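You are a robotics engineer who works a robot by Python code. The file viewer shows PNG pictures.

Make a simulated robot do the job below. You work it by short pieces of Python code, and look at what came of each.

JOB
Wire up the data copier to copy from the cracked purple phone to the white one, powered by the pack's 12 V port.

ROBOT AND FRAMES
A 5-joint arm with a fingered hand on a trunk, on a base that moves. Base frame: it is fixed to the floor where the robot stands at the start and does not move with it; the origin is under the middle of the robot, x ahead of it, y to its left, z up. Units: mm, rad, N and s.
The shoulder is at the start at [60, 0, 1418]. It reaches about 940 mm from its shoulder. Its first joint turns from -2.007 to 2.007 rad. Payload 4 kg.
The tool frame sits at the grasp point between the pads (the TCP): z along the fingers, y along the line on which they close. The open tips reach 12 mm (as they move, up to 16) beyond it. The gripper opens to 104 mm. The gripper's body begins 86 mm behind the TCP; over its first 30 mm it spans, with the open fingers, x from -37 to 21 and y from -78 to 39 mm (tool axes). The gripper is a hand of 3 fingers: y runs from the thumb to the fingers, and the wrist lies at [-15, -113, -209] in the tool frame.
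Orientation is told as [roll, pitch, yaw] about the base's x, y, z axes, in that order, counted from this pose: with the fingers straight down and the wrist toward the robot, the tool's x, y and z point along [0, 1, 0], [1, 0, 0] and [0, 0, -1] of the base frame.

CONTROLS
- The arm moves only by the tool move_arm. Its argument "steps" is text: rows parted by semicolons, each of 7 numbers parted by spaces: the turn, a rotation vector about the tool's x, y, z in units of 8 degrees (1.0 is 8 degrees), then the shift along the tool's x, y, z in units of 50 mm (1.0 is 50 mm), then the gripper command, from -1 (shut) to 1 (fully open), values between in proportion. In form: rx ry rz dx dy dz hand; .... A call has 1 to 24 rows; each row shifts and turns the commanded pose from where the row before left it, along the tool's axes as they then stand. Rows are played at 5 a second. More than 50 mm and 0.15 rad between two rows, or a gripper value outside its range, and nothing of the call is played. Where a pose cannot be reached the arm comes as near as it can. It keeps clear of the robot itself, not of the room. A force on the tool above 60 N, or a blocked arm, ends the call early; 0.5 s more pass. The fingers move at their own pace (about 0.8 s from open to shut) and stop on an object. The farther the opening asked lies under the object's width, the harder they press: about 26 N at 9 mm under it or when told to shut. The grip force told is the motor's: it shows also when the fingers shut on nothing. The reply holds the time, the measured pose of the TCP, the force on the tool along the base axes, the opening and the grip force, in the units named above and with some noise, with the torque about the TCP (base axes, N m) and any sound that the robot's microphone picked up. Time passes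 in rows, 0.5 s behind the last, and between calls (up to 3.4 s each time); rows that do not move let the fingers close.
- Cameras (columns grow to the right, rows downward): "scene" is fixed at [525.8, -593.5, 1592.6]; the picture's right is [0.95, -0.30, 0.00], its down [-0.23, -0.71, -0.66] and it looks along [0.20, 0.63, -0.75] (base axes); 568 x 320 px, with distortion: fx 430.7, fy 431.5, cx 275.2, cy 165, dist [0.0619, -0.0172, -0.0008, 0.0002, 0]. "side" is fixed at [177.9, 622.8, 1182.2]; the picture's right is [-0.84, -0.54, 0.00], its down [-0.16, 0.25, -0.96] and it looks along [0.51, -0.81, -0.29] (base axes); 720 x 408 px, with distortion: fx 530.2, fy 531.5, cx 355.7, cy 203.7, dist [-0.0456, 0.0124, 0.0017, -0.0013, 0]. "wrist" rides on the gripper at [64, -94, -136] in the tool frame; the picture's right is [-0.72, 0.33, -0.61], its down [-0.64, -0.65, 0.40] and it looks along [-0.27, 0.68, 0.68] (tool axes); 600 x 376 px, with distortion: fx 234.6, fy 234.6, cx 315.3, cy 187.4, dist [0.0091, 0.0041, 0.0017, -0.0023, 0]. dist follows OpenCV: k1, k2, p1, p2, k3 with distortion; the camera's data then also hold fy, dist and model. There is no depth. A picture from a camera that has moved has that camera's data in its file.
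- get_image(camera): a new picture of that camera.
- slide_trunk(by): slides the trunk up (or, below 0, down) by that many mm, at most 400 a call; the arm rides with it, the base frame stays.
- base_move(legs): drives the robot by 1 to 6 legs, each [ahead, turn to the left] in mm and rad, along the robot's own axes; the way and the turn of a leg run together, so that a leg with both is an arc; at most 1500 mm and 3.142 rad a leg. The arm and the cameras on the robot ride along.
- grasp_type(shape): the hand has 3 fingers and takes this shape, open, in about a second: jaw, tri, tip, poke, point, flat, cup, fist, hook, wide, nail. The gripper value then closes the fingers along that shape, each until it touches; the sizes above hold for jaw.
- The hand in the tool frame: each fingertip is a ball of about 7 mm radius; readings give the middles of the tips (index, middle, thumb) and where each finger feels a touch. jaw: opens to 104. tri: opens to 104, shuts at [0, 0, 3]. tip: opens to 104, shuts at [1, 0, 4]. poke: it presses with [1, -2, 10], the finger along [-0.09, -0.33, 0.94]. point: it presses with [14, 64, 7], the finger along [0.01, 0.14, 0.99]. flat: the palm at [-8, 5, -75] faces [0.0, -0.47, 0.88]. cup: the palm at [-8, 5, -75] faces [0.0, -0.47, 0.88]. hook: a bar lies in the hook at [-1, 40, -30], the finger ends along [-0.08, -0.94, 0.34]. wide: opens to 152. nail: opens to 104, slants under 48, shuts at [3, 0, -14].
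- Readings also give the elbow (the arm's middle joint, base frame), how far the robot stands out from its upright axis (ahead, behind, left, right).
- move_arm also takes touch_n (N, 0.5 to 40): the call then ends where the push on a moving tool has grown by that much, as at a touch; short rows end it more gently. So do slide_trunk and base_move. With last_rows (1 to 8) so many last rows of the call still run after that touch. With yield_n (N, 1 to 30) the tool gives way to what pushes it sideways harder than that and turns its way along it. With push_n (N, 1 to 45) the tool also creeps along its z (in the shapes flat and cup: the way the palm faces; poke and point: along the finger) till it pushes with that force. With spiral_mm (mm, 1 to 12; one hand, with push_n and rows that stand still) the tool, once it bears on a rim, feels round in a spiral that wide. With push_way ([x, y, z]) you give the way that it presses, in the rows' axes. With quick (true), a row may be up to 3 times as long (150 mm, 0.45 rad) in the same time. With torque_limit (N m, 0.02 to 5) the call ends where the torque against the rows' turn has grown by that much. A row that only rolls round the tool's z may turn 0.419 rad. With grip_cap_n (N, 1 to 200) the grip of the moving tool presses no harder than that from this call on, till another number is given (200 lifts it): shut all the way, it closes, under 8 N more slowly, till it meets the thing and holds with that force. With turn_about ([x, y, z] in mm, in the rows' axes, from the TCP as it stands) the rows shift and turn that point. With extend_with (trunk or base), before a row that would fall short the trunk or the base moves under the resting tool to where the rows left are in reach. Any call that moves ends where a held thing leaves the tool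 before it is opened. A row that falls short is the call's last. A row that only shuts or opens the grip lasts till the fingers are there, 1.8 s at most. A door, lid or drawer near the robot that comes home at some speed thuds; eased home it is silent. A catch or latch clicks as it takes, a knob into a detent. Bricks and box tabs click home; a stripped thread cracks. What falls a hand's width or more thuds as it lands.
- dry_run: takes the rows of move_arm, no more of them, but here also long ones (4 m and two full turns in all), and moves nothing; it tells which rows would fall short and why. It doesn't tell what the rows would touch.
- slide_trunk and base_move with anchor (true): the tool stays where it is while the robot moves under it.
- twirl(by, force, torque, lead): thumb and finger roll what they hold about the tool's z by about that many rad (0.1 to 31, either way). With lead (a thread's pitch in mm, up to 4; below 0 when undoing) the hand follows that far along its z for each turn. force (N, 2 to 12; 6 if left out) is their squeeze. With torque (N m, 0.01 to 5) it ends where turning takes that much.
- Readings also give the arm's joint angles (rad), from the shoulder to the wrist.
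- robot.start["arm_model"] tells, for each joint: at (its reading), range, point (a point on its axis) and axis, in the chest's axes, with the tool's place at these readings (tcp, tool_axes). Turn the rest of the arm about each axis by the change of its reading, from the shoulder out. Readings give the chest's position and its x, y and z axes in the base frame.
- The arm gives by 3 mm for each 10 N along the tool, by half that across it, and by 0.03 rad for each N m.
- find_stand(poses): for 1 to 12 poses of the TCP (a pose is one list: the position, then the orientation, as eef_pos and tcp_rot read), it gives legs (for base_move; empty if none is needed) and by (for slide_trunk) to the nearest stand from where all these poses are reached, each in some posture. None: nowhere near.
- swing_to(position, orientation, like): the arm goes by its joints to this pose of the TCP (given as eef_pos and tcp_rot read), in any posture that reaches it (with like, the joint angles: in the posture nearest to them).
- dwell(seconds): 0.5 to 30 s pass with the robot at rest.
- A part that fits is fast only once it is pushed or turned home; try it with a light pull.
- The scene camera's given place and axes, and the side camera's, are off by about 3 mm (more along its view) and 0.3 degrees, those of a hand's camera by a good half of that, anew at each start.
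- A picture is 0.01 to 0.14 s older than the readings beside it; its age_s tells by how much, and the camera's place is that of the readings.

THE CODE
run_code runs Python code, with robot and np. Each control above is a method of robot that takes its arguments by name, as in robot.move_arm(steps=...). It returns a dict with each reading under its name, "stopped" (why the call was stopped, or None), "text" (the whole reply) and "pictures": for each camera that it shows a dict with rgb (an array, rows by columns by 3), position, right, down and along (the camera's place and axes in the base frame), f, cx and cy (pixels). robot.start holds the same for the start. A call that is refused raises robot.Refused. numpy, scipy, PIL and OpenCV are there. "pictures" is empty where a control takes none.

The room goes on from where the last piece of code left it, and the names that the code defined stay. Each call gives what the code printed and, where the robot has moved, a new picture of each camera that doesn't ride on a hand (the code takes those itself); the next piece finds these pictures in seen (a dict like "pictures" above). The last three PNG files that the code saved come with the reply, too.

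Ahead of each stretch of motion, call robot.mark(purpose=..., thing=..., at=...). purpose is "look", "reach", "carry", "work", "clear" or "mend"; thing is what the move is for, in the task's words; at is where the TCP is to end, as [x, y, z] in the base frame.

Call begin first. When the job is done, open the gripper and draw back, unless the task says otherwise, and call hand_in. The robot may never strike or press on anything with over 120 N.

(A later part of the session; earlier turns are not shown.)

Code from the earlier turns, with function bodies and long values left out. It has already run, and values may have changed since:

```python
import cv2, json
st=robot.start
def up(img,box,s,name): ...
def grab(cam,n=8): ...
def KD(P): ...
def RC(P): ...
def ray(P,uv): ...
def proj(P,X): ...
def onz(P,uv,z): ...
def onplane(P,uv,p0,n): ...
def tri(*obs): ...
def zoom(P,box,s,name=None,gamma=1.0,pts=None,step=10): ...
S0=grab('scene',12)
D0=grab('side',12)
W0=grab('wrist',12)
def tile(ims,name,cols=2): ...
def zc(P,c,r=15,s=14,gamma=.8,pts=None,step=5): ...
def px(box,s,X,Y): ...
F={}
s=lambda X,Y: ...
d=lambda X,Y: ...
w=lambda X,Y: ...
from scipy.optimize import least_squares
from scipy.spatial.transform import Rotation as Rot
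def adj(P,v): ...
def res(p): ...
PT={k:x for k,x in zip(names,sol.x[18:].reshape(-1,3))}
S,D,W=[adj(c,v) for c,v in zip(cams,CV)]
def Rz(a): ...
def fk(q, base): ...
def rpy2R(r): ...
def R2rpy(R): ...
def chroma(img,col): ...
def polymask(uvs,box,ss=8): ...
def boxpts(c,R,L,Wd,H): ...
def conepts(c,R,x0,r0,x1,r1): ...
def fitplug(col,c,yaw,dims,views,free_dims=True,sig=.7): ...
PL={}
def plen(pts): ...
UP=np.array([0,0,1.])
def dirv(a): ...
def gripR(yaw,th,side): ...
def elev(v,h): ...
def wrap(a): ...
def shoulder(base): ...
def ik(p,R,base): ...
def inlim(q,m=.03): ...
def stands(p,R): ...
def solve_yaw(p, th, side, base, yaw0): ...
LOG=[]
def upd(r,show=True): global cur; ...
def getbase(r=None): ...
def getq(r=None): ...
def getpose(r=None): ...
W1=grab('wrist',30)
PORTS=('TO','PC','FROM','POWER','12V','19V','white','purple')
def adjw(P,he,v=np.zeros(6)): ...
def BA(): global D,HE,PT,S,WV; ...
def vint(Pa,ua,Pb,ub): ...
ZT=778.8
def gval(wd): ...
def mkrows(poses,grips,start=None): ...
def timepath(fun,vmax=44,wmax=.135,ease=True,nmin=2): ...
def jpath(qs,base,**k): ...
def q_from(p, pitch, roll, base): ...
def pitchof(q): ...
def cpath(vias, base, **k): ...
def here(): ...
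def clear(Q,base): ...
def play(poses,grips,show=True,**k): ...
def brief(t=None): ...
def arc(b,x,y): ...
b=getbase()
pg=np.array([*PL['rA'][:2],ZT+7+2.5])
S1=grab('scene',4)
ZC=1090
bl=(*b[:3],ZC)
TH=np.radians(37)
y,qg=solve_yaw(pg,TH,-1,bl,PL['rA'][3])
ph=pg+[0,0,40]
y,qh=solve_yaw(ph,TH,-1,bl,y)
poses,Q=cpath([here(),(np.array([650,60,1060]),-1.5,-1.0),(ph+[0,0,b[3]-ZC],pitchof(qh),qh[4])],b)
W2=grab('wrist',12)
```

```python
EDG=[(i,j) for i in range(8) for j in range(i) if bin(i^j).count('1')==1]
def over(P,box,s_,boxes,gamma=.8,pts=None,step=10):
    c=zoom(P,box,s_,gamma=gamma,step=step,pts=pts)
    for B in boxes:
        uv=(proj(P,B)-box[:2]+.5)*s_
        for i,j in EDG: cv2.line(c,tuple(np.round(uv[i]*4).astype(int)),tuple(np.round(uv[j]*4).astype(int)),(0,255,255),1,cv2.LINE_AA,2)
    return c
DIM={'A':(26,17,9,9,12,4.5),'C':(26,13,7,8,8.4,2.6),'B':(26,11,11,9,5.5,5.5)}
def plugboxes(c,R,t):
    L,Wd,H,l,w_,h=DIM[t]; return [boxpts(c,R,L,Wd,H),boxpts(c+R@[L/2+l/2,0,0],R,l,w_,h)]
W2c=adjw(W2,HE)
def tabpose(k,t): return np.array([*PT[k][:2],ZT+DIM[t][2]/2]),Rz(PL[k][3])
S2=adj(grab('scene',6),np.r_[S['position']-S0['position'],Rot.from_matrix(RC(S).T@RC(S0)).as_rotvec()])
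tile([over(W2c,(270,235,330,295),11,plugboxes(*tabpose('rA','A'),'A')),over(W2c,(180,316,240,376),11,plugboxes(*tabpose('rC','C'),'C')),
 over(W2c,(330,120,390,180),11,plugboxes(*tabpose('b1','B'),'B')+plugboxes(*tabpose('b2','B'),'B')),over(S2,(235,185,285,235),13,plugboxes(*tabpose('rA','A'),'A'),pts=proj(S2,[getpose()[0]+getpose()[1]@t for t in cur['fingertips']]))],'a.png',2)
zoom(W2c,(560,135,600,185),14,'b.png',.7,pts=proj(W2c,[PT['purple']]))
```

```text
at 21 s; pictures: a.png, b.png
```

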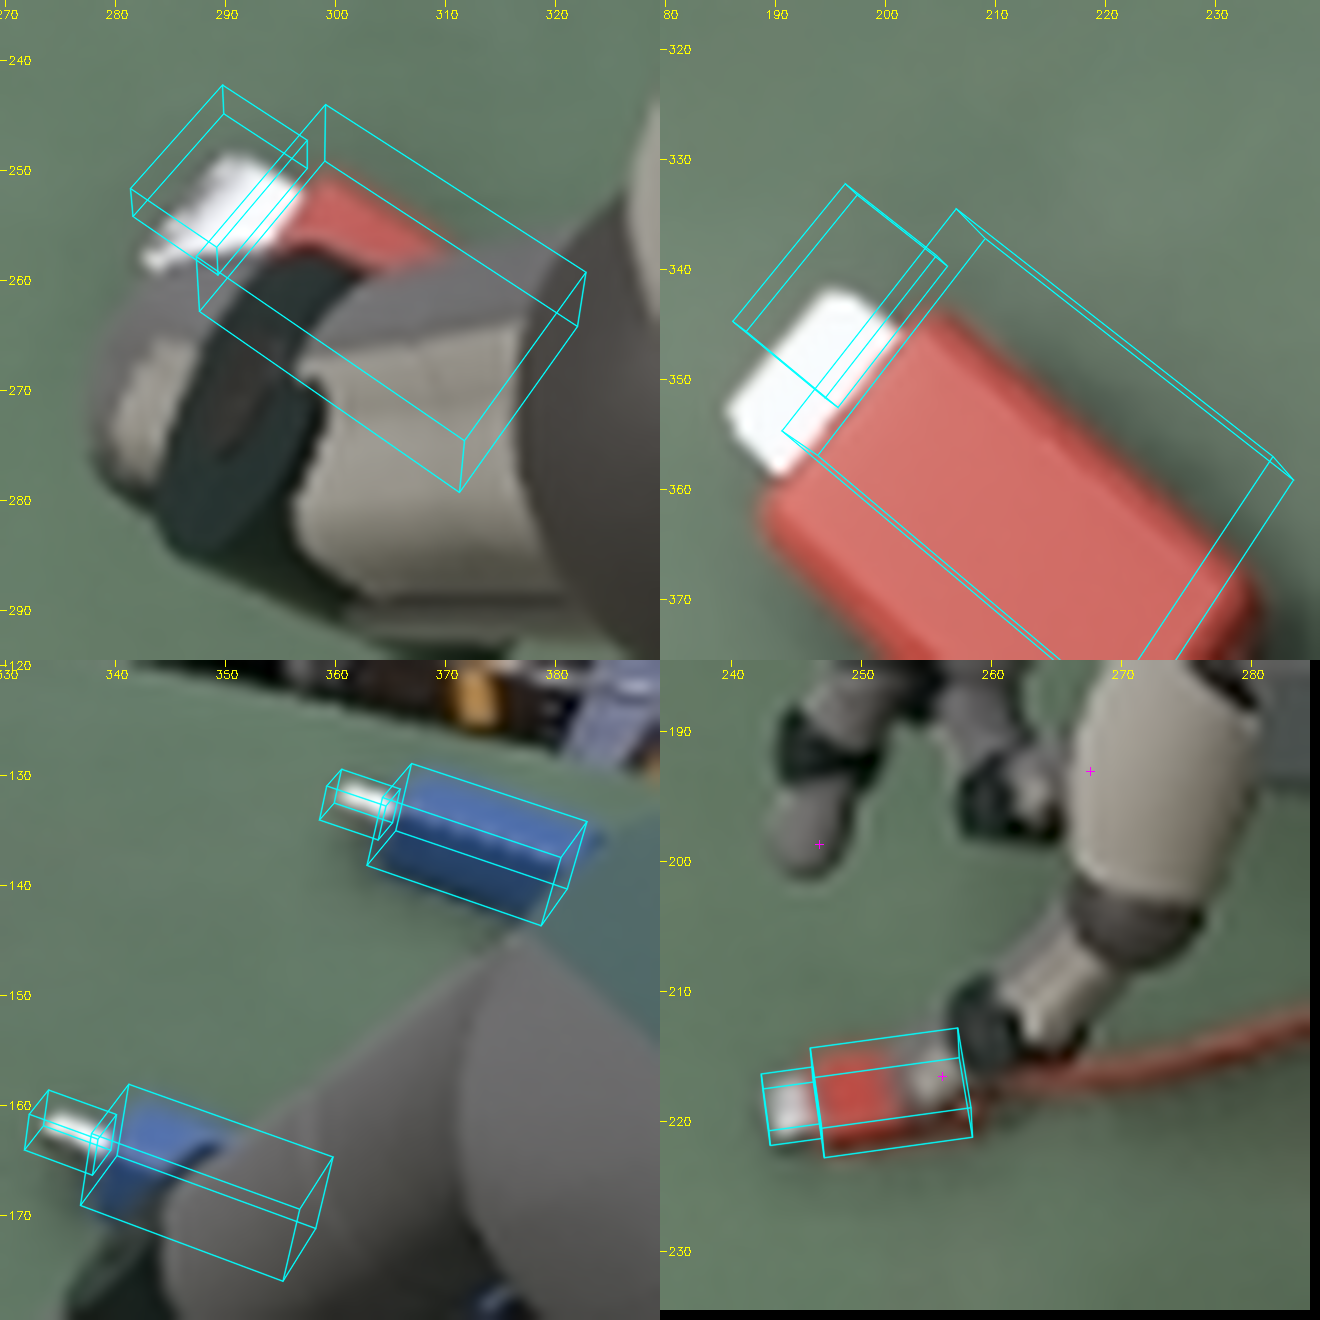

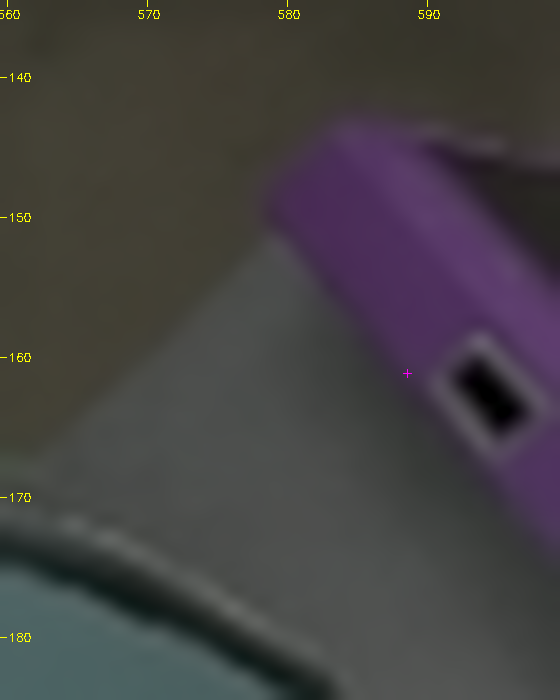

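```python
F['rC'].append((W2,(211.3,365.2)));F['b1'].append((W2,(374,133)));F['rA'].append((W2,(305.5,264.7)));F['purple'].append((W2,(594.5,162.7)));F['tabFL'].append((W2,w(752,273)))
def tipw(r,i): p,R=getpose(r); return p+R@np.array(r['fingertips'][i])
KN=[(S0,tipw(cur,0),(245.6,198.3)),(S0,tipw(cur,2),(254.2,216.6)),(D0,tipw(st,2),(587.7,240)),(D0,tipw(st,0),(535.3,182))]
def BA():
    global PT,S,D,HE,WV
    names=[k for k in F]; wv=[]
    for k in names:
        for P,uv in F[k]:
            if P is not S0 and P is not D0 and not any(P is x for x in wv): wv.append(P)
    n=18+6*len(wv)
    X0=np.array([PT[k] if k in PT else tri(*F[k])[0] for k in names])
    def camsof(p): 
        c={id(S0):adj(S0,p[:6]),id(D0):adj(D0,p[6:12])}
        for i,P in enumerate(wv): c[id(P)]=adjw(P,p[12:18],p[18+6*i:24+6*i])
        return c
    byc={}
    for j,k in enumerate(names):
        for P,uv in F[k]: byc.setdefault(id(P),[]).append((j,uv[0],uv[1],.2 if k in PORTS else .6))
    byc={c:np.array(v) for c,v in byc.items()}
    def res(p):
        cs=camsof(p); X=p[n:].reshape(-1,3); r=[]
        for i,sc in enumerate((1,1,.6)): r+=list(p[6*i:6*i+3]/(3*sc))+list(p[6*i+3:6*i+6]/(np.radians(.3)*sc))
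        for i in range(len(wv)): r+=list(p[18+6*i:21+6*i]/.7)+list(p[21+6*i:24+6*i]/.0015)
        for c,o in byc.items(): r+=list(((proj(cs[c],X[o[:,0].astype(int)])-o[:,1:3])/o[:,3:]).ravel())
        for P,x,uv in KN: r+=list((proj(cs[id(P)],x)[0]-uv)/.7)
        Z=dict(zip(names,X))
        r+=[(Z[k][2]-Z['TO'][2])/.1 for k in('PC','FROM','POWER')]+[(Z['12V'][2]-Z['19V'][2])/.2,(Z['white'][2]-Z['purple'][2])/.15]
        r+=[(Z['b1'][2]-Z['b2'][2])/.7,(Z['rA'][2]-Z['yA'][2])/.7,(Z['rC'][2]-Z['yC'][2])/.7,(Z['copTL'][2]-Z['copTRback'][2])/1]
        return np.array(r)
    so=least_squares(res,np.r_[np.zeros(n),X0.ravel()],x_scale='jac',loss='soft_l1',f_scale=2,max_nfev=60)
    cs=camsof(so.x); S,D=cs[id(S0)],cs[id(D0)]; HE=so.x[12:18]; WV=cs
    PT=dict(zip(names,so.x[n:].reshape(-1,3)))
    print('cost',so.cost,'HE',HE[:3],np.degrees(HE[3:]),'S',so.x[:3],np.degrees(so.x[3:6]),'D',so.x[6:9],np.degrees(so.x[9:12])); print([(so.x[18+6*i:21+6*i].round(1).tolist(),np.degrees(so.x[21+6*i:24+6*i]).round(2).tolist()) for i in range(len(wv))])
    print('known',[(proj(cs[id(P)],x)[0]-uv).round(1).tolist() for P,x,uv in KN])
BA()
for k in PT: print(k,PT[k],[(proj(WV[id(P)],PT[k])[0]-uv).round(1).tolist() for P,uv in F[k]])
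```

```text
cost 27.70521308139797 HE [ 0.57 -0.37  1.6 ] [-0.01 -0.1   0.23] S [ 1.93 -1.34  2.51] [ 0.15 -0.07 -0.26] D [ 1.7  -1.92 -0.17] [ 0.28  0.22 -0.29]
[([-0.1, -0.4, 0.2], [0.02, -0.04, -0.02]), ([-0.0, 0.2, -0.2], [0.01, 0.02, 0.04]), ([-0.1, 0.2, 0.0], [-0.01, -0.0, -0.02])]
known [[-0.0, 0.1], [0.8, -0.5], [-0.0, -0.4], [0.6, 0.6]]
TO [916.82  -2.06 823.78] [[0.0, -0.0], [0.0, 0.0], [0.0, -0.1], [-0.0, 0.0]]
PC [922.   -47.69 823.78] [[0.1, -0.0], [0.2, 0.0], [-0.0, -0.1], [-0.1, -0.0]]
FROM [927.27 -93.57 823.79] [[0.0, 0.0], [0.0, 0.0], [-0.0, -0.0], [-0.0, -0.0]]
POWER [ 932.23 -139.24  823.78] [[-0.0, 0.0], [0.0, -0.0], [0.0, -0.0], [-0.1, 0.0]]
12V [ 942.29 -229.62  823.15] [[0.0, 0.0], [0.1, 0.1], [-0.1, -0.3], [0.2, -0.0]]
19V [ 946.91 -269.81  823.2 ] [[0.1, -0.0], [0.1, -0.0], [-0.2, 0.2]]
white [905.5   98.53 824.03] [[-0.1, 0.1], [-0.0, -0.0], [0.0, -0.1]]
copTL [916.47  21.55 861.86] [[0.0, -0.2], [-0.1, 0.1], [0.1, -0.3], [0.6, 0.1]]
copTR [ 937.74 -163.68  862.39] [[-0.3, -0.1], [-0.4, -0.3], [0.5, 0.4], [-0.4, 0.1]]
copBL [915.17  22.46 780.98] [[-0.3, -0.1], [-0.2, -0.2], [0.1, 0.3], [-0.0, -0.1]]
copBR [ 937.98 -164.18  779.69] [[-0.1, 0.6], [0.0, -0.4], [-0.2, -0.3], [-0.4, -0.1]]
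copTRback [1061.82 -148.76  862.54] [[-0.2, 0.1], [-0.5, 0.2], [0.2, 0.5]]
copTLback [1040.51   36.48  862.75] [[-0.0, 0.1], [-0.0, -0.2], [-0.2, 0.1]]
packTL [ 943.06 -210.83  851.94] [[0.1, -1.2], [0.0, 0.4], [0.7, 0.8]]
packTR [ 952.63 -288.61  851.58] [[-0.2, 0.2], [-0.5, -0.4], [-0.0, 0.3]]
packBL [ 941.91 -210.76  780.54] [[0.0, -0.1], [0.0, -0.2], [-0.1, 0.3]]
packBR [ 951.83 -287.89  779.51] [[-0.2, 0.2], [-0.3, -0.2], [0.0, 0.1]]
whiteL [903.52 134.1  828.39] [[0.1, -0.4], [0.1, 0.8], [0.7, -0.4]]
whiteR [909.93  62.18 829.82] [[0.1, -0.5], [-0.2, -0.1], [0.2, 0.9]]
b1 [648.78 186.9  790.53] [[-0.4, -0.2], [0.0, -0.2], [-0.2, 0.2], [0.1, 0.4]]
b2 [640.81  97.67 790.39] [[-0.2, -0.0], [-0.1, 0.1], [0.2, -0.1]]
rA [651.99 -45.39 787.41] [[0.2, -0.2], [0.0, -0.1], [0.5, 0.7], [-0.2, -0.4], [0.1, -0.4]]
rC [ 629.21 -132.53  785.86] [[0.2, -0.2], [-0.2, -0.3], [-0.1, 0.3], [-0.1, -0.0]]
yA [ 695.93 -192.89  787.69] [[-0.3, 0.4], [-0.5, 0.5], [0.2, -0.2]]
yC [ 778.33 -233.14  785.96] [[-0.2, 0.2], [-0.4, 0.1], [0.1, 0.1]]
tabFL [532.12 216.36 777.93] [[-0.1, -0.2], [-0.2, -0.4], [-0.1, 0.3], [-0.2, 0.2]]
purple [895.01 197.18 824.04] [[-0.0, 0.1], [0.0, 0.0]]
at 21 s; pictures: none, as the robot has not moved
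```

```python
ZT=779.3
TIP=np.array([0,-.4,4.0])
def level_pose(ball,th,side,yaw0,base=None):
    base=base or getbase(); y=yaw0
    for i in range(3):
        p=ball-gripR(y,th,side)@TIP; y,q=solve_yaw(p,th,side,base,y)
    R=gripR(y,th,side); return ball-R@TIP,R,y,q
def line_to(p1,R1,step=12,n=None):
    p,R=getpose(); n=n or max(1,int(np.ceil(np.linalg.norm(p1-p)/step))); rv=Rot.from_matrix(R.T@R1).as_rotvec()
    n=max(n,int(np.ceil(np.linalg.norm(rv)/.12)))
    return [(p+(p1-p)*t,R@Rot.from_rotvec(rv*t).as_matrix()) for t in np.arange(1,n+1)/n]
def balls(r=None): return (tipw(r or cur,0)+tipw(r or cur,2))/2
yawA=np.radians(172)
ball=np.array([*PT['rA'][:2],ZT+7])-1.5*dirv(yawA)
p,R,y,q=level_pose(ball,TH,-1,yawA); print(p,np.degrees(y),q)
play(line_to(p+[0,0,5],R,14),gval(36))
pp,_=getpose()
play([(p+[0,0,z],R) for z in np.arange(4,-4,-1.)],gval(36),touch_n=2.5)
print(balls())
W3=adjw(grab('wrist',8),HE)
def fixcam(P0,Pc,n=6):
    Q=grab('scene' if P0 is S0 else 'side',n); Q.update({k:Pc[k] for k in('position','right','down','along')}); return Q
S3=fixcam(S0,S)
tile([over(W3,(270,195,350,275),8,plugboxes(np.array([*PT['rA'][:2],ZT+4]),Rz(yawA),'A')),over(S3,(230,190,280,240),13,[])],'a.png',2)
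```

```text
[655.81 -44.91 789.49] 186.94119448829167 [ 0.77  1.48  0.59  1.95 -2.24]
t 21.5 stop: None pos [655.4, -43.6, 794.0] F [-0.3, -0.7, 0.1] T [0.0, 0.0, 0.0] open 36.4 grip 0.1 tips [[0.0, 25.5, 4.5], [-9.1, -3.9, -46.7], [-0.3, -24.9, 3.4]] q [ 0.77  1.46  0.62  1.94 -2.25] chest [267.7, 328.8, 1091.7]
   joints allow a turn about the tool's z of : [0.0, 0.0]
   err [-0.41  1.31 -0.49] [-0.19 -0.3   0.23]
t 22.9 stop: stopped in row 4: the force on the tool changed by as much as was asked; the commanded pose now lies on the row's line, as far along as the tool got pos [658.2, -44.6, 792.9] F [0.6, -1.2, 0.6] T [0.0, 0.04, 0.02] open 37.7 grip 0.0 tips [[0.0, 25.5, 4.5], [-9.1, -3.9, -46.7], [0.4, -25.9, 3.1]] q [ 0.77  1.48  0.58  1.96 -2.24] chest [267.8, 328.8, 1091.6]
   touch : [None, None, [-4.5, -27.7, 10.7]]
   joints allow a turn about the tool's z of : [0.0, 0.0]
   stopped in row 4 : the force on the tool changed by as much as was asked; the commanded pose now lies on the row's line, as far along as the tool got
   err [2.39 0.31 6.41] [-0.06  0.01  0.06]
[655.8  -45.1  789.99]
at 23 s; pictures: scene, side, a.png
```

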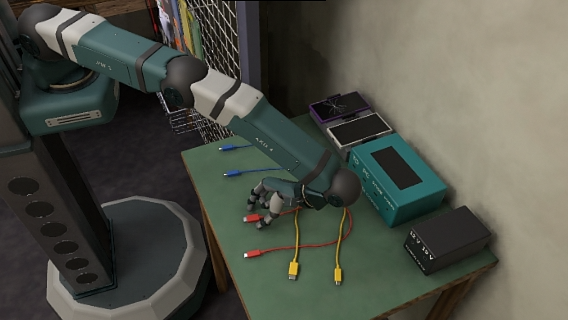

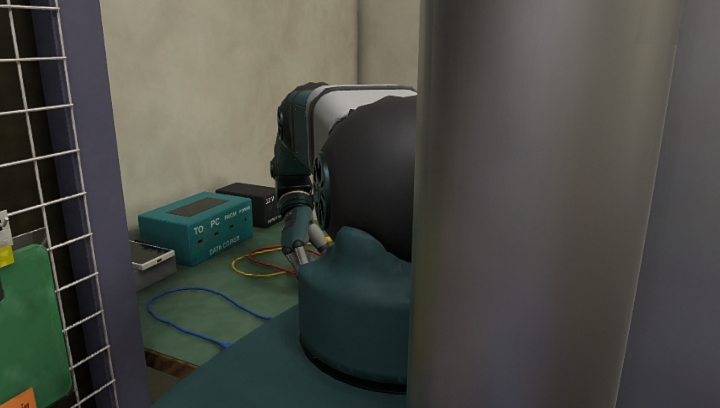

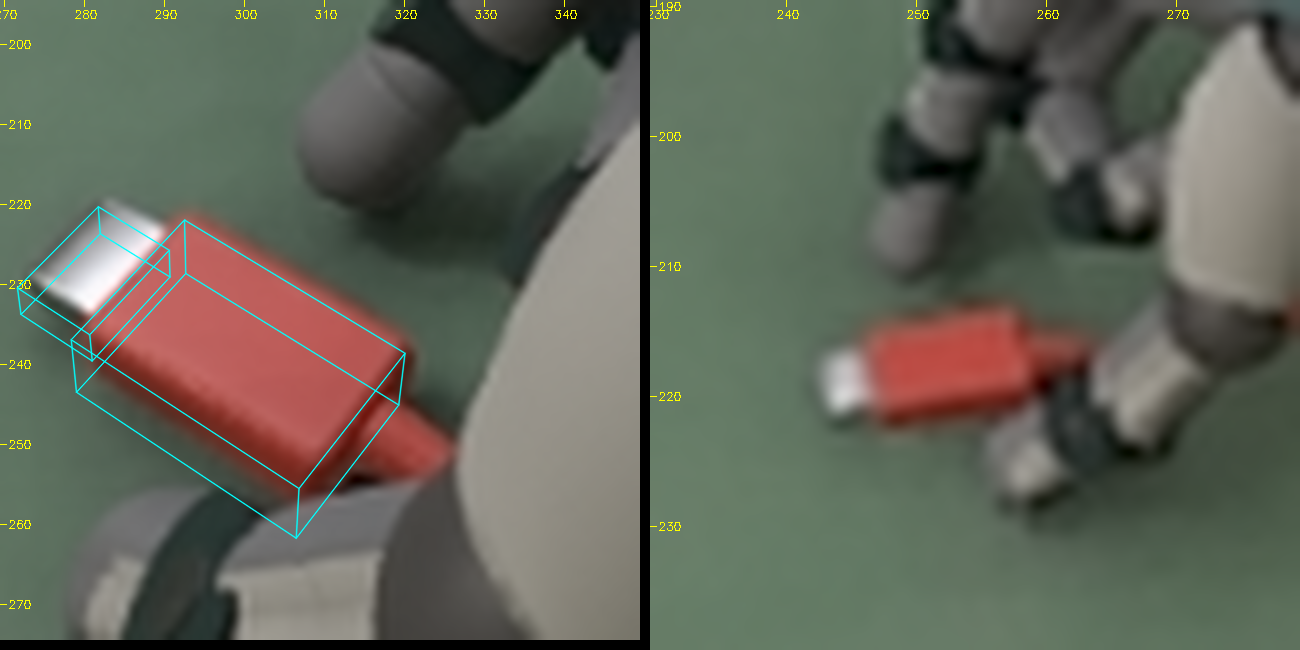

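```python
def rel(moves,grips,show=True,**k):
    # moves: base-frame steps (dx,dy,dz[,rx,ry,rz]) from the commanded pose
    R=getpose()[1]; rows=[]
    if np.isscalar(grips): grips=[grips]*len(moves)
    for m,g in zip(moves,grips):
        m=np.r_[m,np.zeros(6-len(m))]; rv=R.T@m[3:]
        rows.append(' '.join('%.4f'%v for v in [*(rv/np.radians(8)),*(R.T@m[:3]/50),g])); R=R@Rot.from_rotvec(rv).as_matrix()
    if 'push_way' in k: k['push_way']=(getpose()[1].T@np.array(k['push_way'],float)).round(4).tolist()
    r=upd(robot.move_arm(steps='; '.join(rows),**k),False)
    if show: brief()
    return r
Z3=np.zeros(3)
rel([2*dirv(yawA),Z3,Z3,Z3],[gval(36),-1,-1,-1],push_n=2,push_way=-UP,grip_cap_n=8)
W3=adjw(grab('wrist',8),HE);S3=fixcam(S0,S)
tile([over(W3,(270,195,350,275),8,plugboxes(np.array([*PT['rA'][:2],ZT+4]),Rz(yawA),'A')),over(S3,(230,190,280,240),13,[])],'a.png',2)
```

```text
t 25.4 stop: None pos [655.0, -44.2, 792.1] F [0.2, 0.4, 2.4] T [-0.09, 0.0, 0.01] open 11.9 grip 5.3 tips [[1.3, 11.6, 4.1], [-9.5, -4.2, -54.1], [1.9, -17.2, 2.9]] q [ 0.78  1.48  0.6   1.95 -2.25] chest [267.7, 328.9, 1091.7]
   mean force : [0.25, -0.14, 1.9]
   touch : [[0.7, 6.1, 4.1], None, [-2.4, -13.8, 7.1]]
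   joints allow a turn about the tool's z of : [0.0, 0.0]
at 25 s; pictures: scene, side, a.png
```

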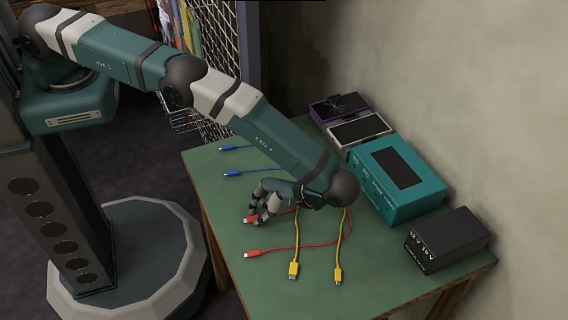

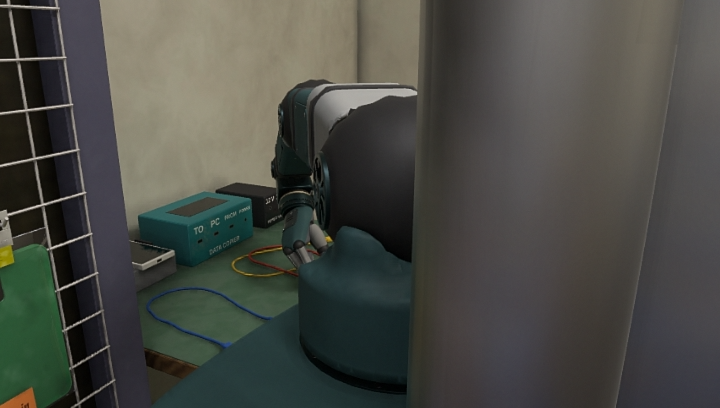

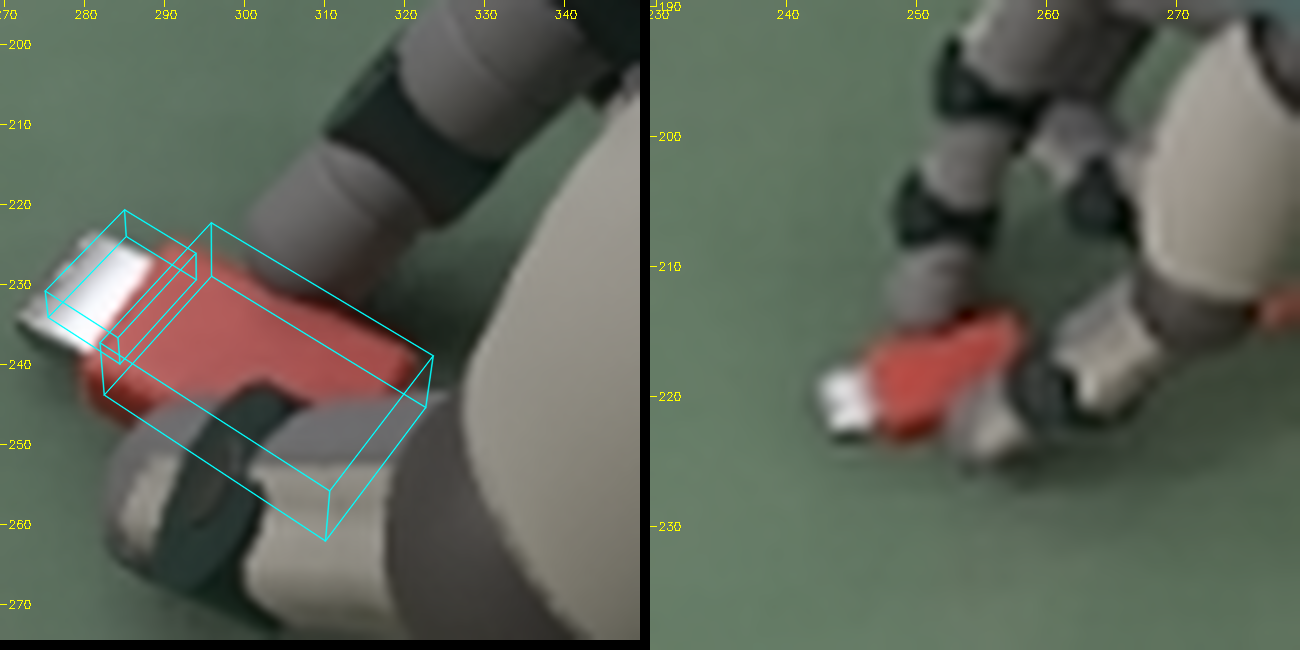

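```python
robot.mark(purpose='carry',thing='red cable, A plug',at=[900,-4,826])
rel([Z3,Z3,4*UP,8*UP,10*UP,14*UP],-1,grip_cap_n=16)
W3=adjw(grab('wrist',8),HE);S3=fixcam(S0,S)
tile([over(W3,(270,195,350,275),8,[]),over(S3,(230,180,280,230),13,[])],'a.png',2)
```

```text
t 27.1 stop: None pos [655.2, -45.5, 828.1] F [0.1, -0.1, -0.1] T [0.0, -0.02, 0.0] open 9.0 grip 7.3 tips [[1.6, 5.1, 1.4], [-7.5, -2.8, -58.3], [0.4, -9.7, 1.9]] q [ 0.78  1.38  0.68  1.96 -2.25] chest [267.8, 328.7, 1091.6]
   touch : [[-2.9, 5.3, 8.9], None, [-3.5, -10.6, 9.5]]
   joints allow a turn about the tool's z of : [0.0, 0.0]
at 27 s; pictures: scene, side, a.png
```

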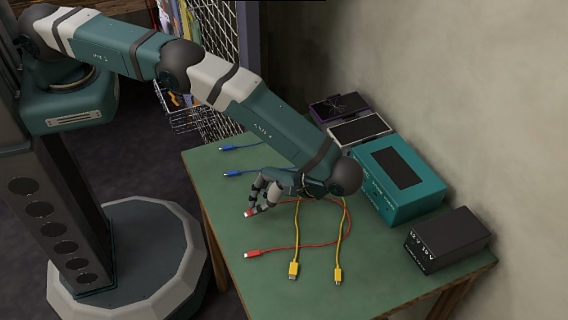

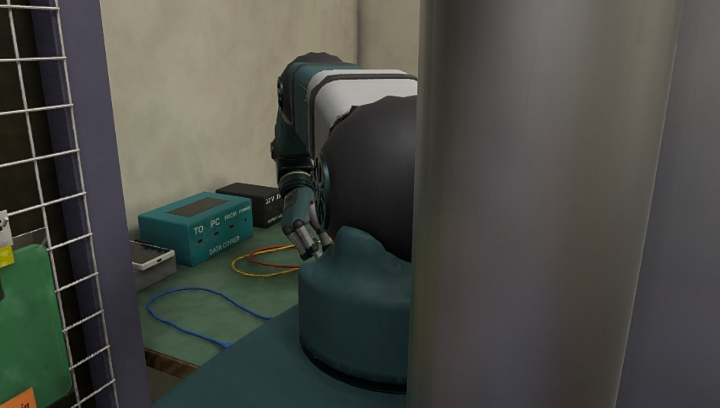

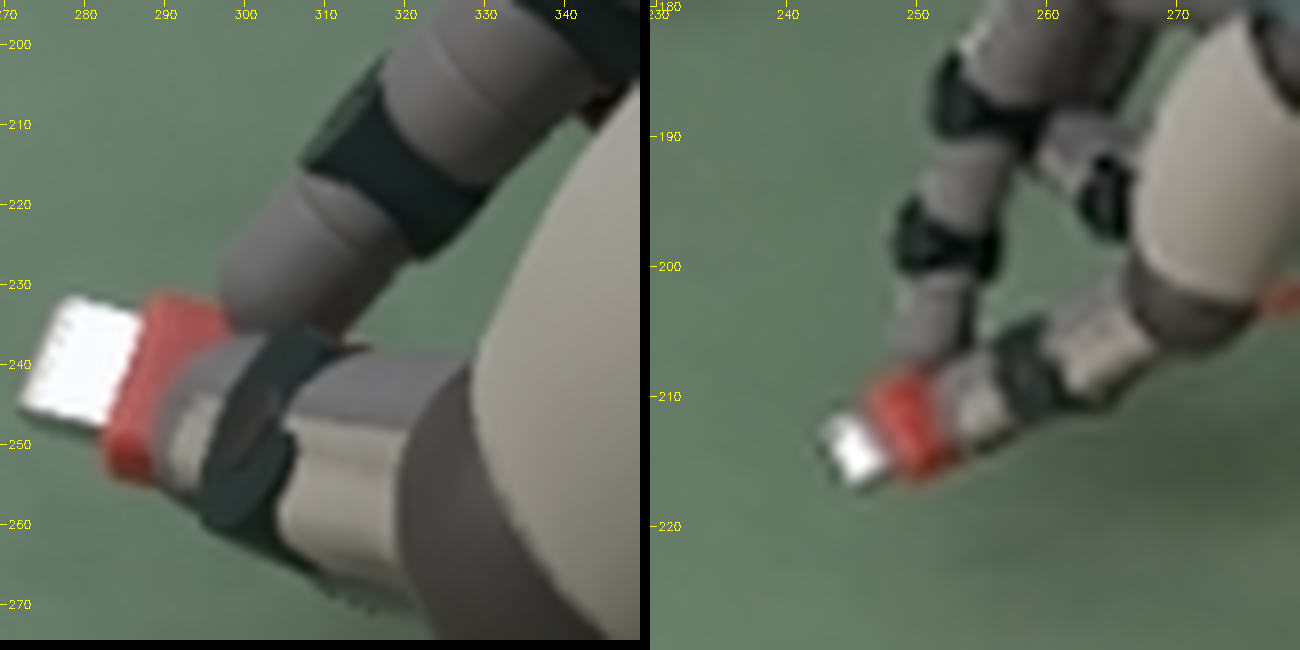

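```python
upd(robot.dwell(seconds=0.5),False); brief()
W3=adjw(grab('wrist',16),HE);S3=fixcam(S0,S);D3=fixcam(D0,D)
tp=[tipw(cur,0),tipw(cur,2)]
tile([zoom(W3,(262,205,332,275),9,gamma=.8,pts=proj(W3,tp)),zoom(S3,(230,185,275,230),14,gamma=.8,pts=proj(S3,tp)),zoom(D3,(290,220,340,270),12,gamma=.6,pts=proj(D3,tp)),zoom(S3,(220,150,370,300),4.2,gamma=.8)],'a.png',2)
zoom(W3,(0,0,600,376),2.4,'c.png',.7,step=40)
```

```text
t 27.6 stop: None pos [655.2, -45.4, 828.0] F [1.1, -0.4, -0.3] T [-0.02, 0.0, 0.01] open 9.1 grip 7.0 tips [[1.6, 5.1, 1.4], [-7.5, -2.8, -58.3], [0.4, -9.7, 1.9]] q [ 0.78  1.38  0.68  1.96 -2.25] chest [267.8, 328.8, 1091.6]
   mean force : [0.37, -0.3, -0.16]
   touch : [[-2.8, 4.4, 9.4], None, [-4.3, -10.8, 10.6]]
at 28 s; pictures: scene, side, a.png, c.png
```

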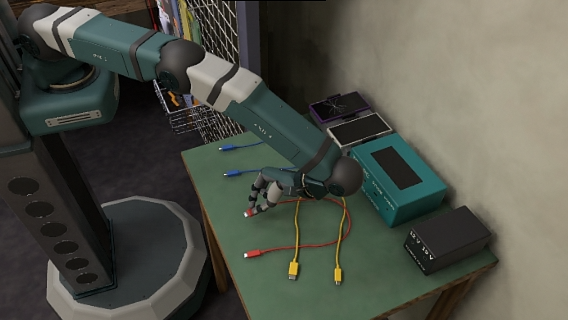

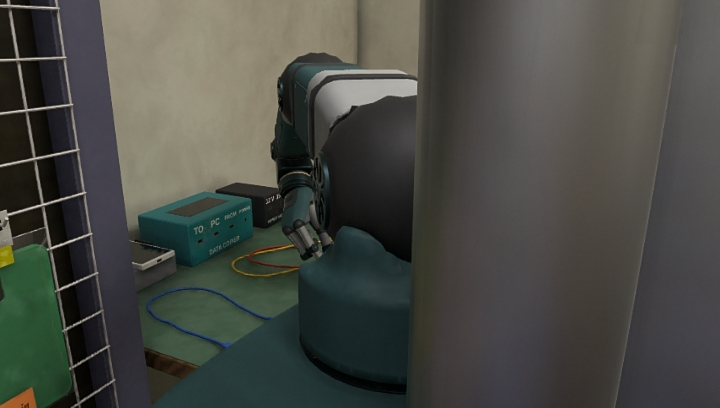

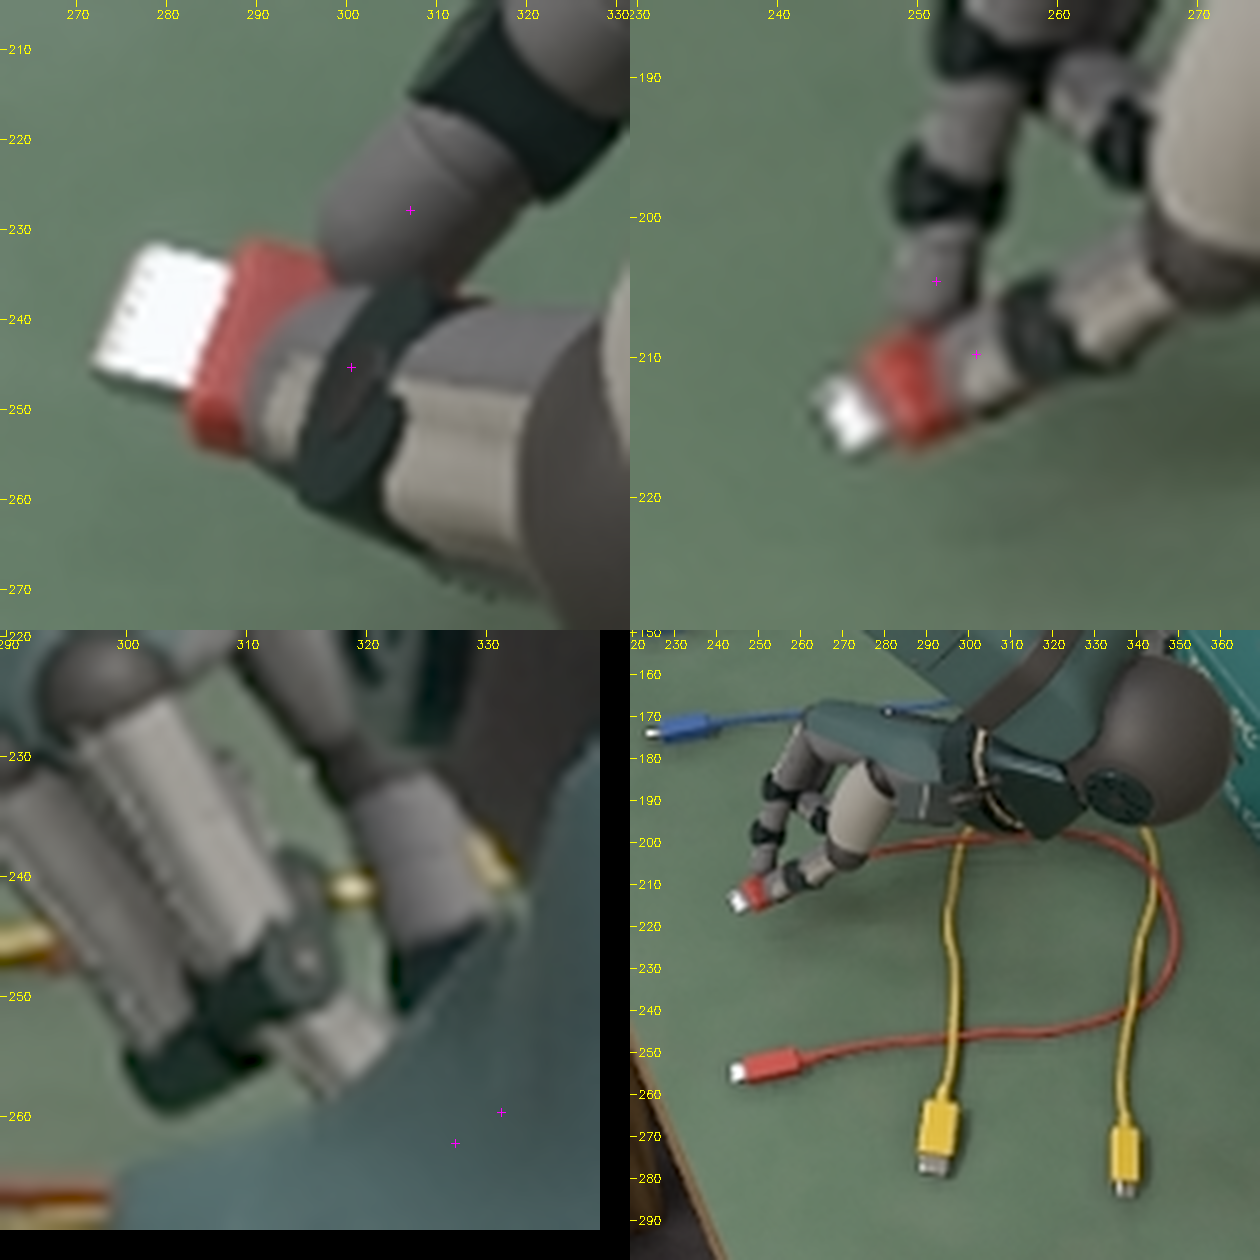

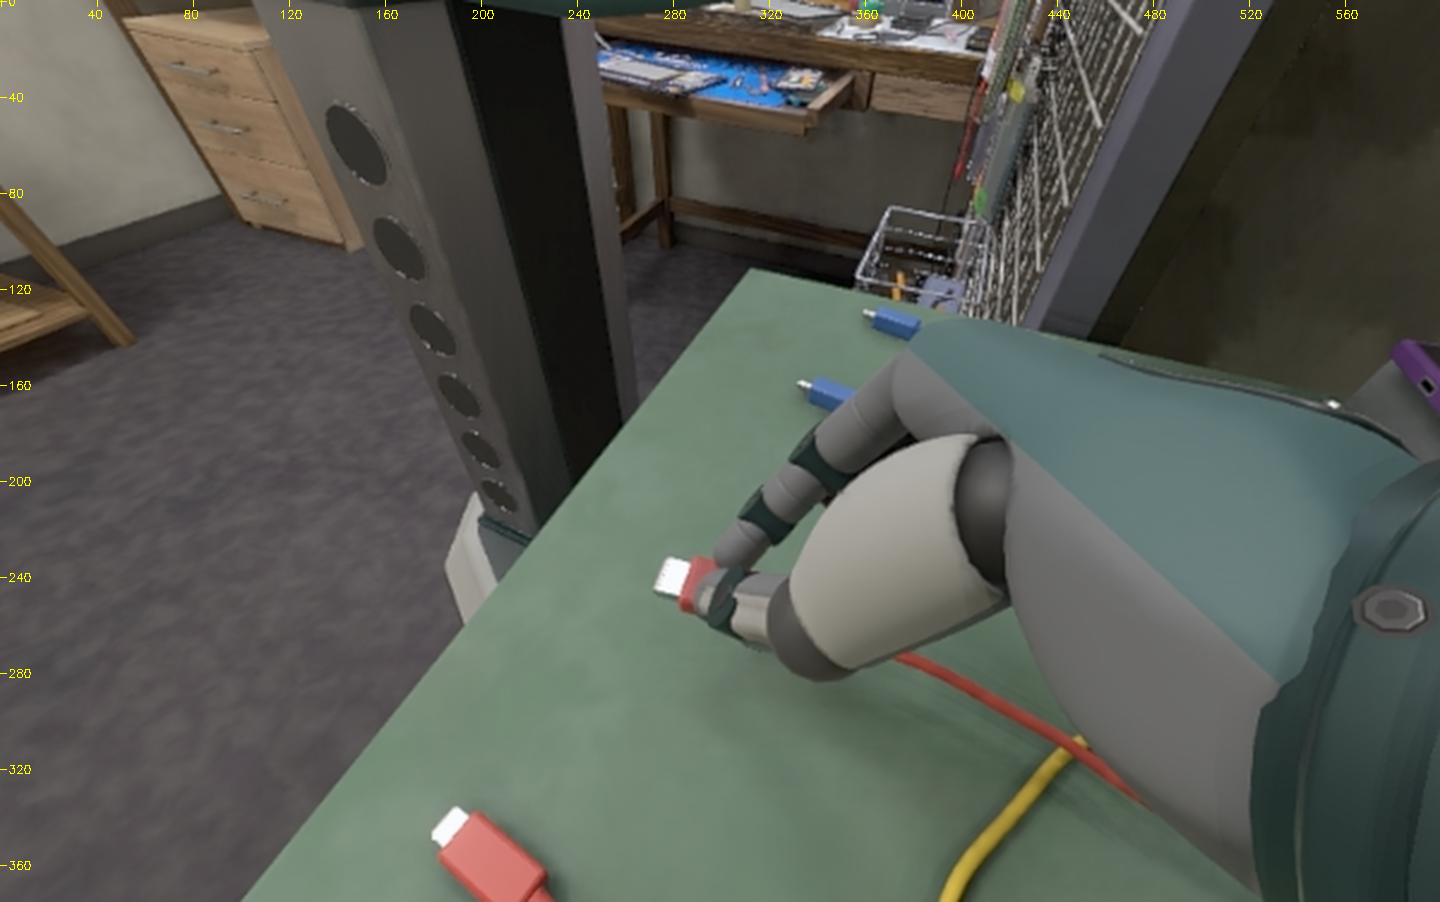

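```python
from scipy.ndimage import binary_dilation, binary_erosion
_sp=np.array([v/np.linalg.norm(v) for v in [np.array([a,b_,c_]) for a in(0,.5,1) for b_ in(0,.5,1) for c_ in(0,.5,1)] if v.any()])
def rbox(c,R,L,Wd,H,r):
    o=[]
    for a in(-1,1):
        for b_ in(-1,1):
            for e in(-1,1): o.append(np.array([a,b_,e])*(np.array([L,Wd,H])/2-r+r*_sp))
    return c+np.vstack(o)@R.T
DIM={'A':[26,16,8,8.5,12,4.5],'C':[26,13,7,6.5,8.4,2.8],'B':[26,11,11,9,5.5,5.5]}
def parts(c,R,t,dm=None):
    L,Wd,H,l,w_,h=dm if dm is not None else DIM[t]
    body=rbox(c,R,L,Wd,H,1.3)
    met=conepts(c,R,L/2,w_/2,L/2+l,w_/2) if t=='B' else rbox(c+R@[L/2+l/2-.5,0,0],R,l+1,w_,h,.5)
    return body,met,conepts(c,R,-L/2,3,-L/2-12,2)
def fproj(P,X):
    c=(X-P['position'])@RC(P).T; x=c[:,0]/c[:,2]; y=c[:,1]/c[:,2]; k1,k2,p1,p2,k3=P['dist']; r2=x*x+y*y; f_=1+k1*r2+k2*r2*r2
    return np.c_[P['f']*(x*f_+2*p1*x*y+p2*(r2+2*x*x))+P['cx'],P['fy']*(y*f_+p1*(r2+2*y*y)+2*p2*x*y)+P['cy']]
def outline(P,box,s_,shapes,gamma=.8,pts=None,step=10):
    c=zoom(P,box,s_,gamma=gamma,step=step,pts=pts)
    for B in shapes:
        uv=(fproj(P,B)-box[:2]+.5)*s_
        cv2.polylines(c,[cv2.convexHull(np.round(uv*4).astype(np.int32))],True,(0,255,255),1,cv2.LINE_AA,2)
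    return c
def around(P,X,r):
    u=fproj(P,np.atleast_2d(X))[0]; H_,W_=P['rgb'].shape[:2]
    x0=int(np.clip(round(u[0])-r,0,W_-2*r));y0=int(np.clip(round(u[1])-r,0,H_-2*r)); return (x0,y0,x0+2*r,y0+2*r)
cC=np.array([*PT['rC'][:2],ZT+3.5]); RCc=Rz(np.radians(177))
W2c=WV[id(W2)]
tile([outline(W2c,around(W2c,cC,28),12,parts(cC,RCc,'C')),outline(W3,around(W3,cC,28),12,parts(cC,RCc,'C'))],'a.png',2)
p,R=getpose(); print(R.T@(W3['position']-p))
print('tip',tri((W3,(275.2,238.3)),(S3,(243.7,215)))); print('root',tri((W3,(284.7,240.8)),(S3,(246.6,213.2))))
print('nails',p+R@[-2.8,4.8,9.2],p+R@[-3.9,-10.7,10])
```

```text
[  63.31  -92.39 -133.77]
tip (array([631.  , -52.24, 813.99]), [[-0.0, 0.3], [-0.0, -0.1]])
root (array([638.44, -50.2 , 814.02]), [[0.1, -0.4], [0.1, 0.1]])
nails [651.36 -41.01 818.97] [653.6  -56.35 817.64]
at 28 s; pictures: a.png
```

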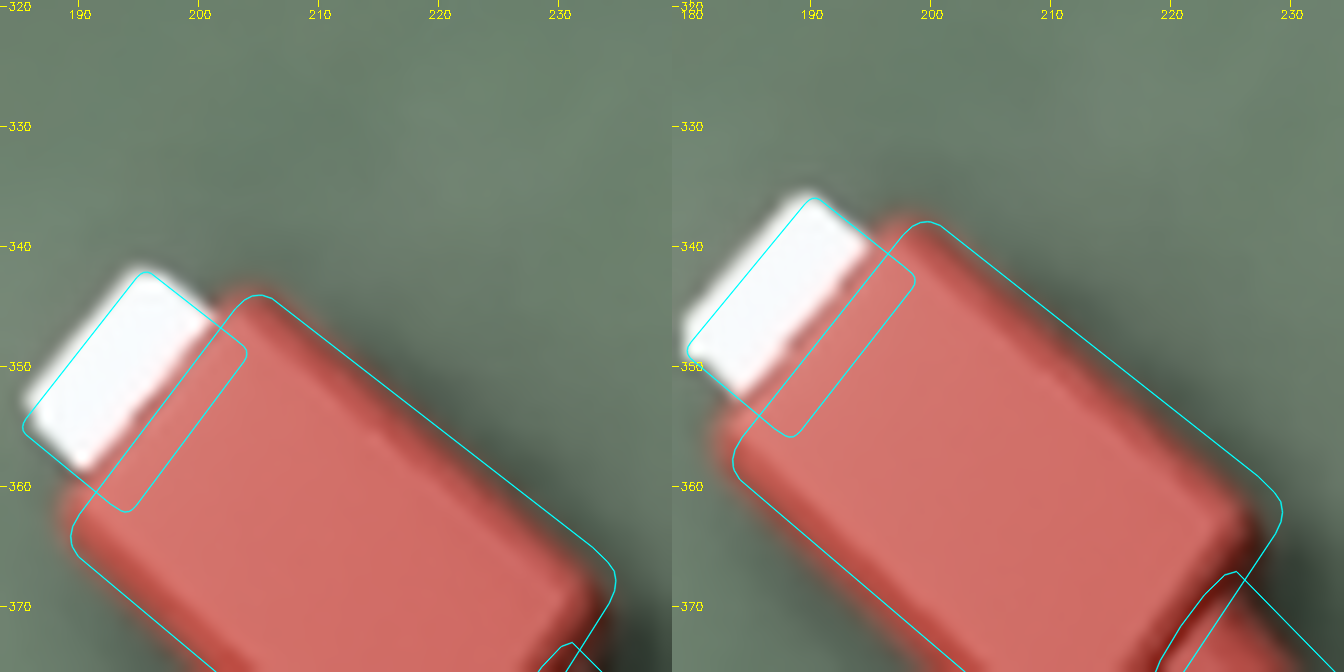

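```python
CS=[]
def camsample(P,r=None):
    p,R=getpose(r); CS.append((R.T@(np.array(P['position'])-p),RC(P)@R))
camsample(W0,st); camsample(robot.get_image(camera='wrist')['pictures']['wrist'])
for P,i in ((W1,1),(W2,4)): camsample(P,LOG[i])
print([c[0].round(1) for c in CS]); print([np.degrees(Rot.from_matrix(c[1]@CS[0][1].T).as_rotvec()) for c in CS])
def toolcam(P):
    Q=dict(P); Q['position']=np.array([64,-94,-136.]); Q['right'],Q['down'],Q['along']=np.mean([c[1] for c in CS],0); return adjw(Q,HE)
WT=toolcam(W3)
def hulld(uv,pts):
    h=cv2.convexHull(uv.astype(np.float32)); return np.array([cv2.pointPolygonTest(h,(float(x),float(y)),True) for x,y in pts])
def fit_hand(t,c0,R0_,obs,prior=(5,.3),dm=None,extra=None):
    # obs: list of (camera, transform(p,R) or None, kind, points, sigma); kind 0 body outline, 1 metal outline, or a 3-vector on the plug
    def f(x):
        c=c0+x[:3]; R=R0_@Rot.from_rotvec(x[3:6]).as_matrix(); r=list(x[:3]/prior[0])+list(x[3:6]/prior[1]); pa=parts(c,R,t,dm)
        for P,T,kind,pts,sg in obs:
            tf=(lambda X:X) if T is None else (lambda X:X@T[1].T+T[0])
            if np.isscalar(kind): r+=list(hulld(fproj(P,tf(pa[kind])),pts)/sg)
            else: r+=list((fproj(P,tf((c+R@np.array(kind))[None]))[0]-pts)/sg)
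        if extra: r+=extra(c,R)
        return np.array(r)
    x=np.zeros(6); stp=np.array([.1,.1,.1,.005,.005,.005])
    for it in range(25):
        r=f(x); J=np.array([(f(x+e)-f(x-e))/2 for e in np.diag(stp)]).T; x=x+.7*stp*np.linalg.solve(J.T@J,-J.T@r)
    sd=np.sqrt(np.diag(np.linalg.inv(J.T@J)))*stp
    print('fit',x[:3],np.degrees(x[3:]),'sd',sd[:3],np.degrees(sd[3:]),'rms',np.sqrt((f(x)**2).mean()).round(2))
    return c0+x[:3],R0_@Rot.from_rotvec(x[3:]).as_matrix()
zoom(WT,(266,224,321,262),24,'a.png',.9,step=2)
```

```text
[array([  64. ,  -95.4, -136.4]), array([  63.9,  -93.9, -134.4]), array([  64.9,  -93.5, -134.3]), array([  62.9,  -93.5, -135.5])]
[array([0., 0., 0.]), array([0.1 , 0.14, 0.01]), array([ 0.01, -0.06, -0.05]), array([ 0.  ,  0.05, -0.14])]
at 28 s; pictures: a.png
```

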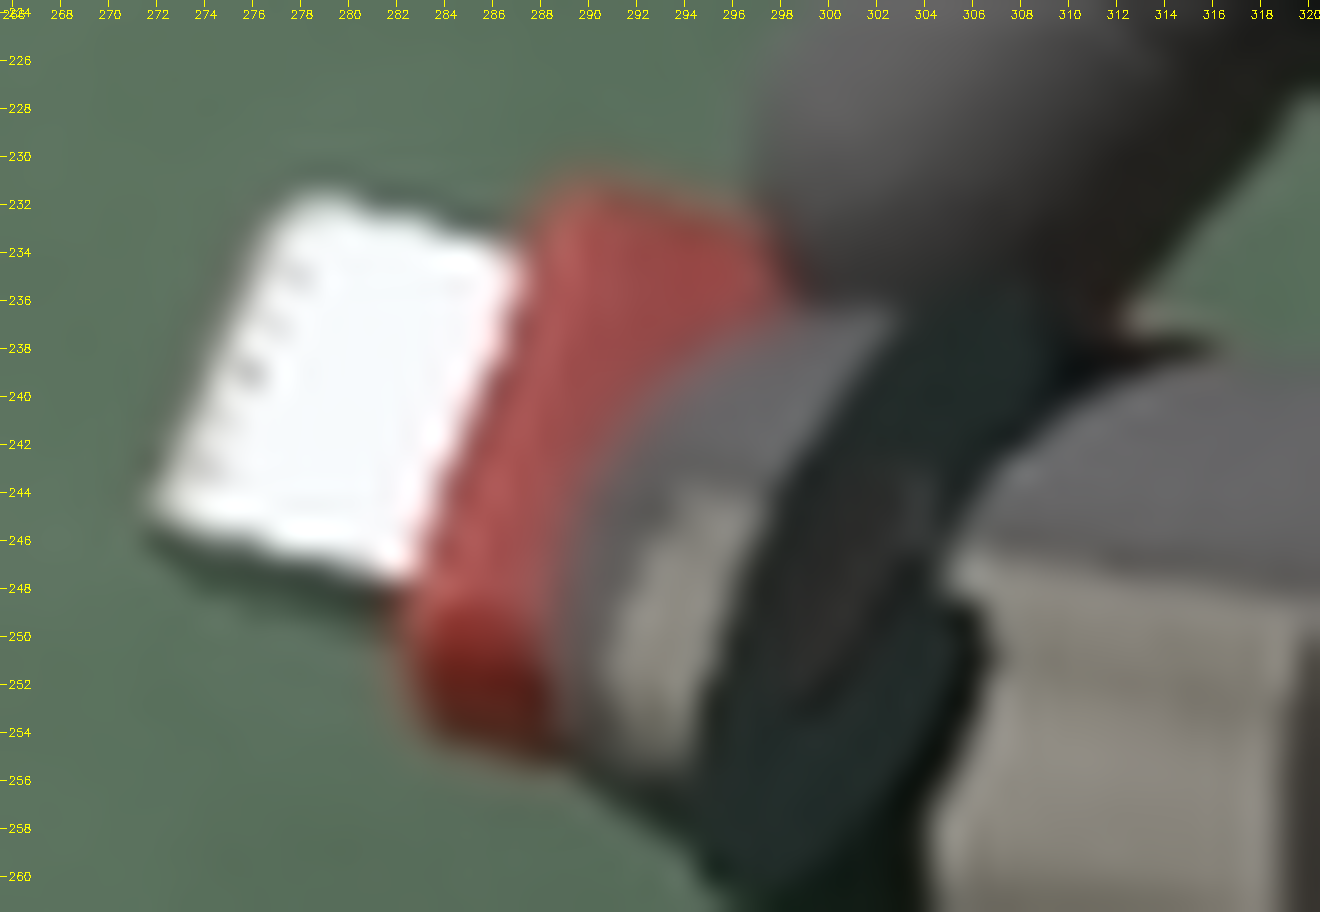

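```python
p,R=getpose(); Rn=gripR(0,TH,-1).T  # plug axes in tool frame for the ideal grasp
c0=np.array([-3.3,-3,9.6])-2.5*Rn[:,2]
obs=[(WT,None,0,[(287.6,233),(286,238),(284,243),(282.3,249),(282.6,253),(285,254.9),(288,255.6),(290,231),(293,231.7),(296,232.5)],.35),
     (WT,None,1,[(276.6,232.8),(275,236.2),(273,241),(271.4,245),(274,248),(278,249),(281,249.9),(280,231.7),(283,232.5),(286,233.5)],.35),
     (S3,(p,R),[13+4.2,0,2.2],(245.2,214.2),.8)]
def ex(c,Rp): return [(Rp.T@(np.array([-2.8,4.8,9.2])-c))[1]/.7+8/.7,(Rp.T@(np.array([-3.9,-10.7,10])-c))[1]/.7-8/.7,((Rp.T@(np.array([-2.8,4.8,9.2])-c))[2]-1.5)/2,((Rp.T@(np.array([-3.9,-10.7,10])-c))[2]-1.5)/2]
cH,RH=fit_hand('A',c0,Rn,obs,extra=ex)
print(cH,np.degrees(Rot.from_matrix(R@RH).as_euler('ZYX')),[RH.T@(np.array(t)-cH) for t in ([-2.8,4.8,9.2],[-3.9,-10.7,10],cur['fingertips'][0],cur['fingertips'][2])])
tile([outline(WT,(262,205,332,275),9,parts(cH,RH,'A')),outline(S3,(230,185,275,230),14,parts(p+R@cH,R@RH,'A'))],'a.png',2)
```

```text
fit [-0.76 -0.12 -0.78] [-8.95 -3.9   5.51] sd [0.32 0.39 0.77] [3.51 2.28 1.19] rms 0.92
[-5.57 -3.12 10.82] [-167.36   -3.4    -9.24] [array([ 0.61, -8.37,  1.62]), array([1.7 , 7.11, 2.72]), array([-0.06, -9.97, 10.41]), array([ 0.71,  4.82, 11.6 ])]
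at 28 s; pictures: a.png
```

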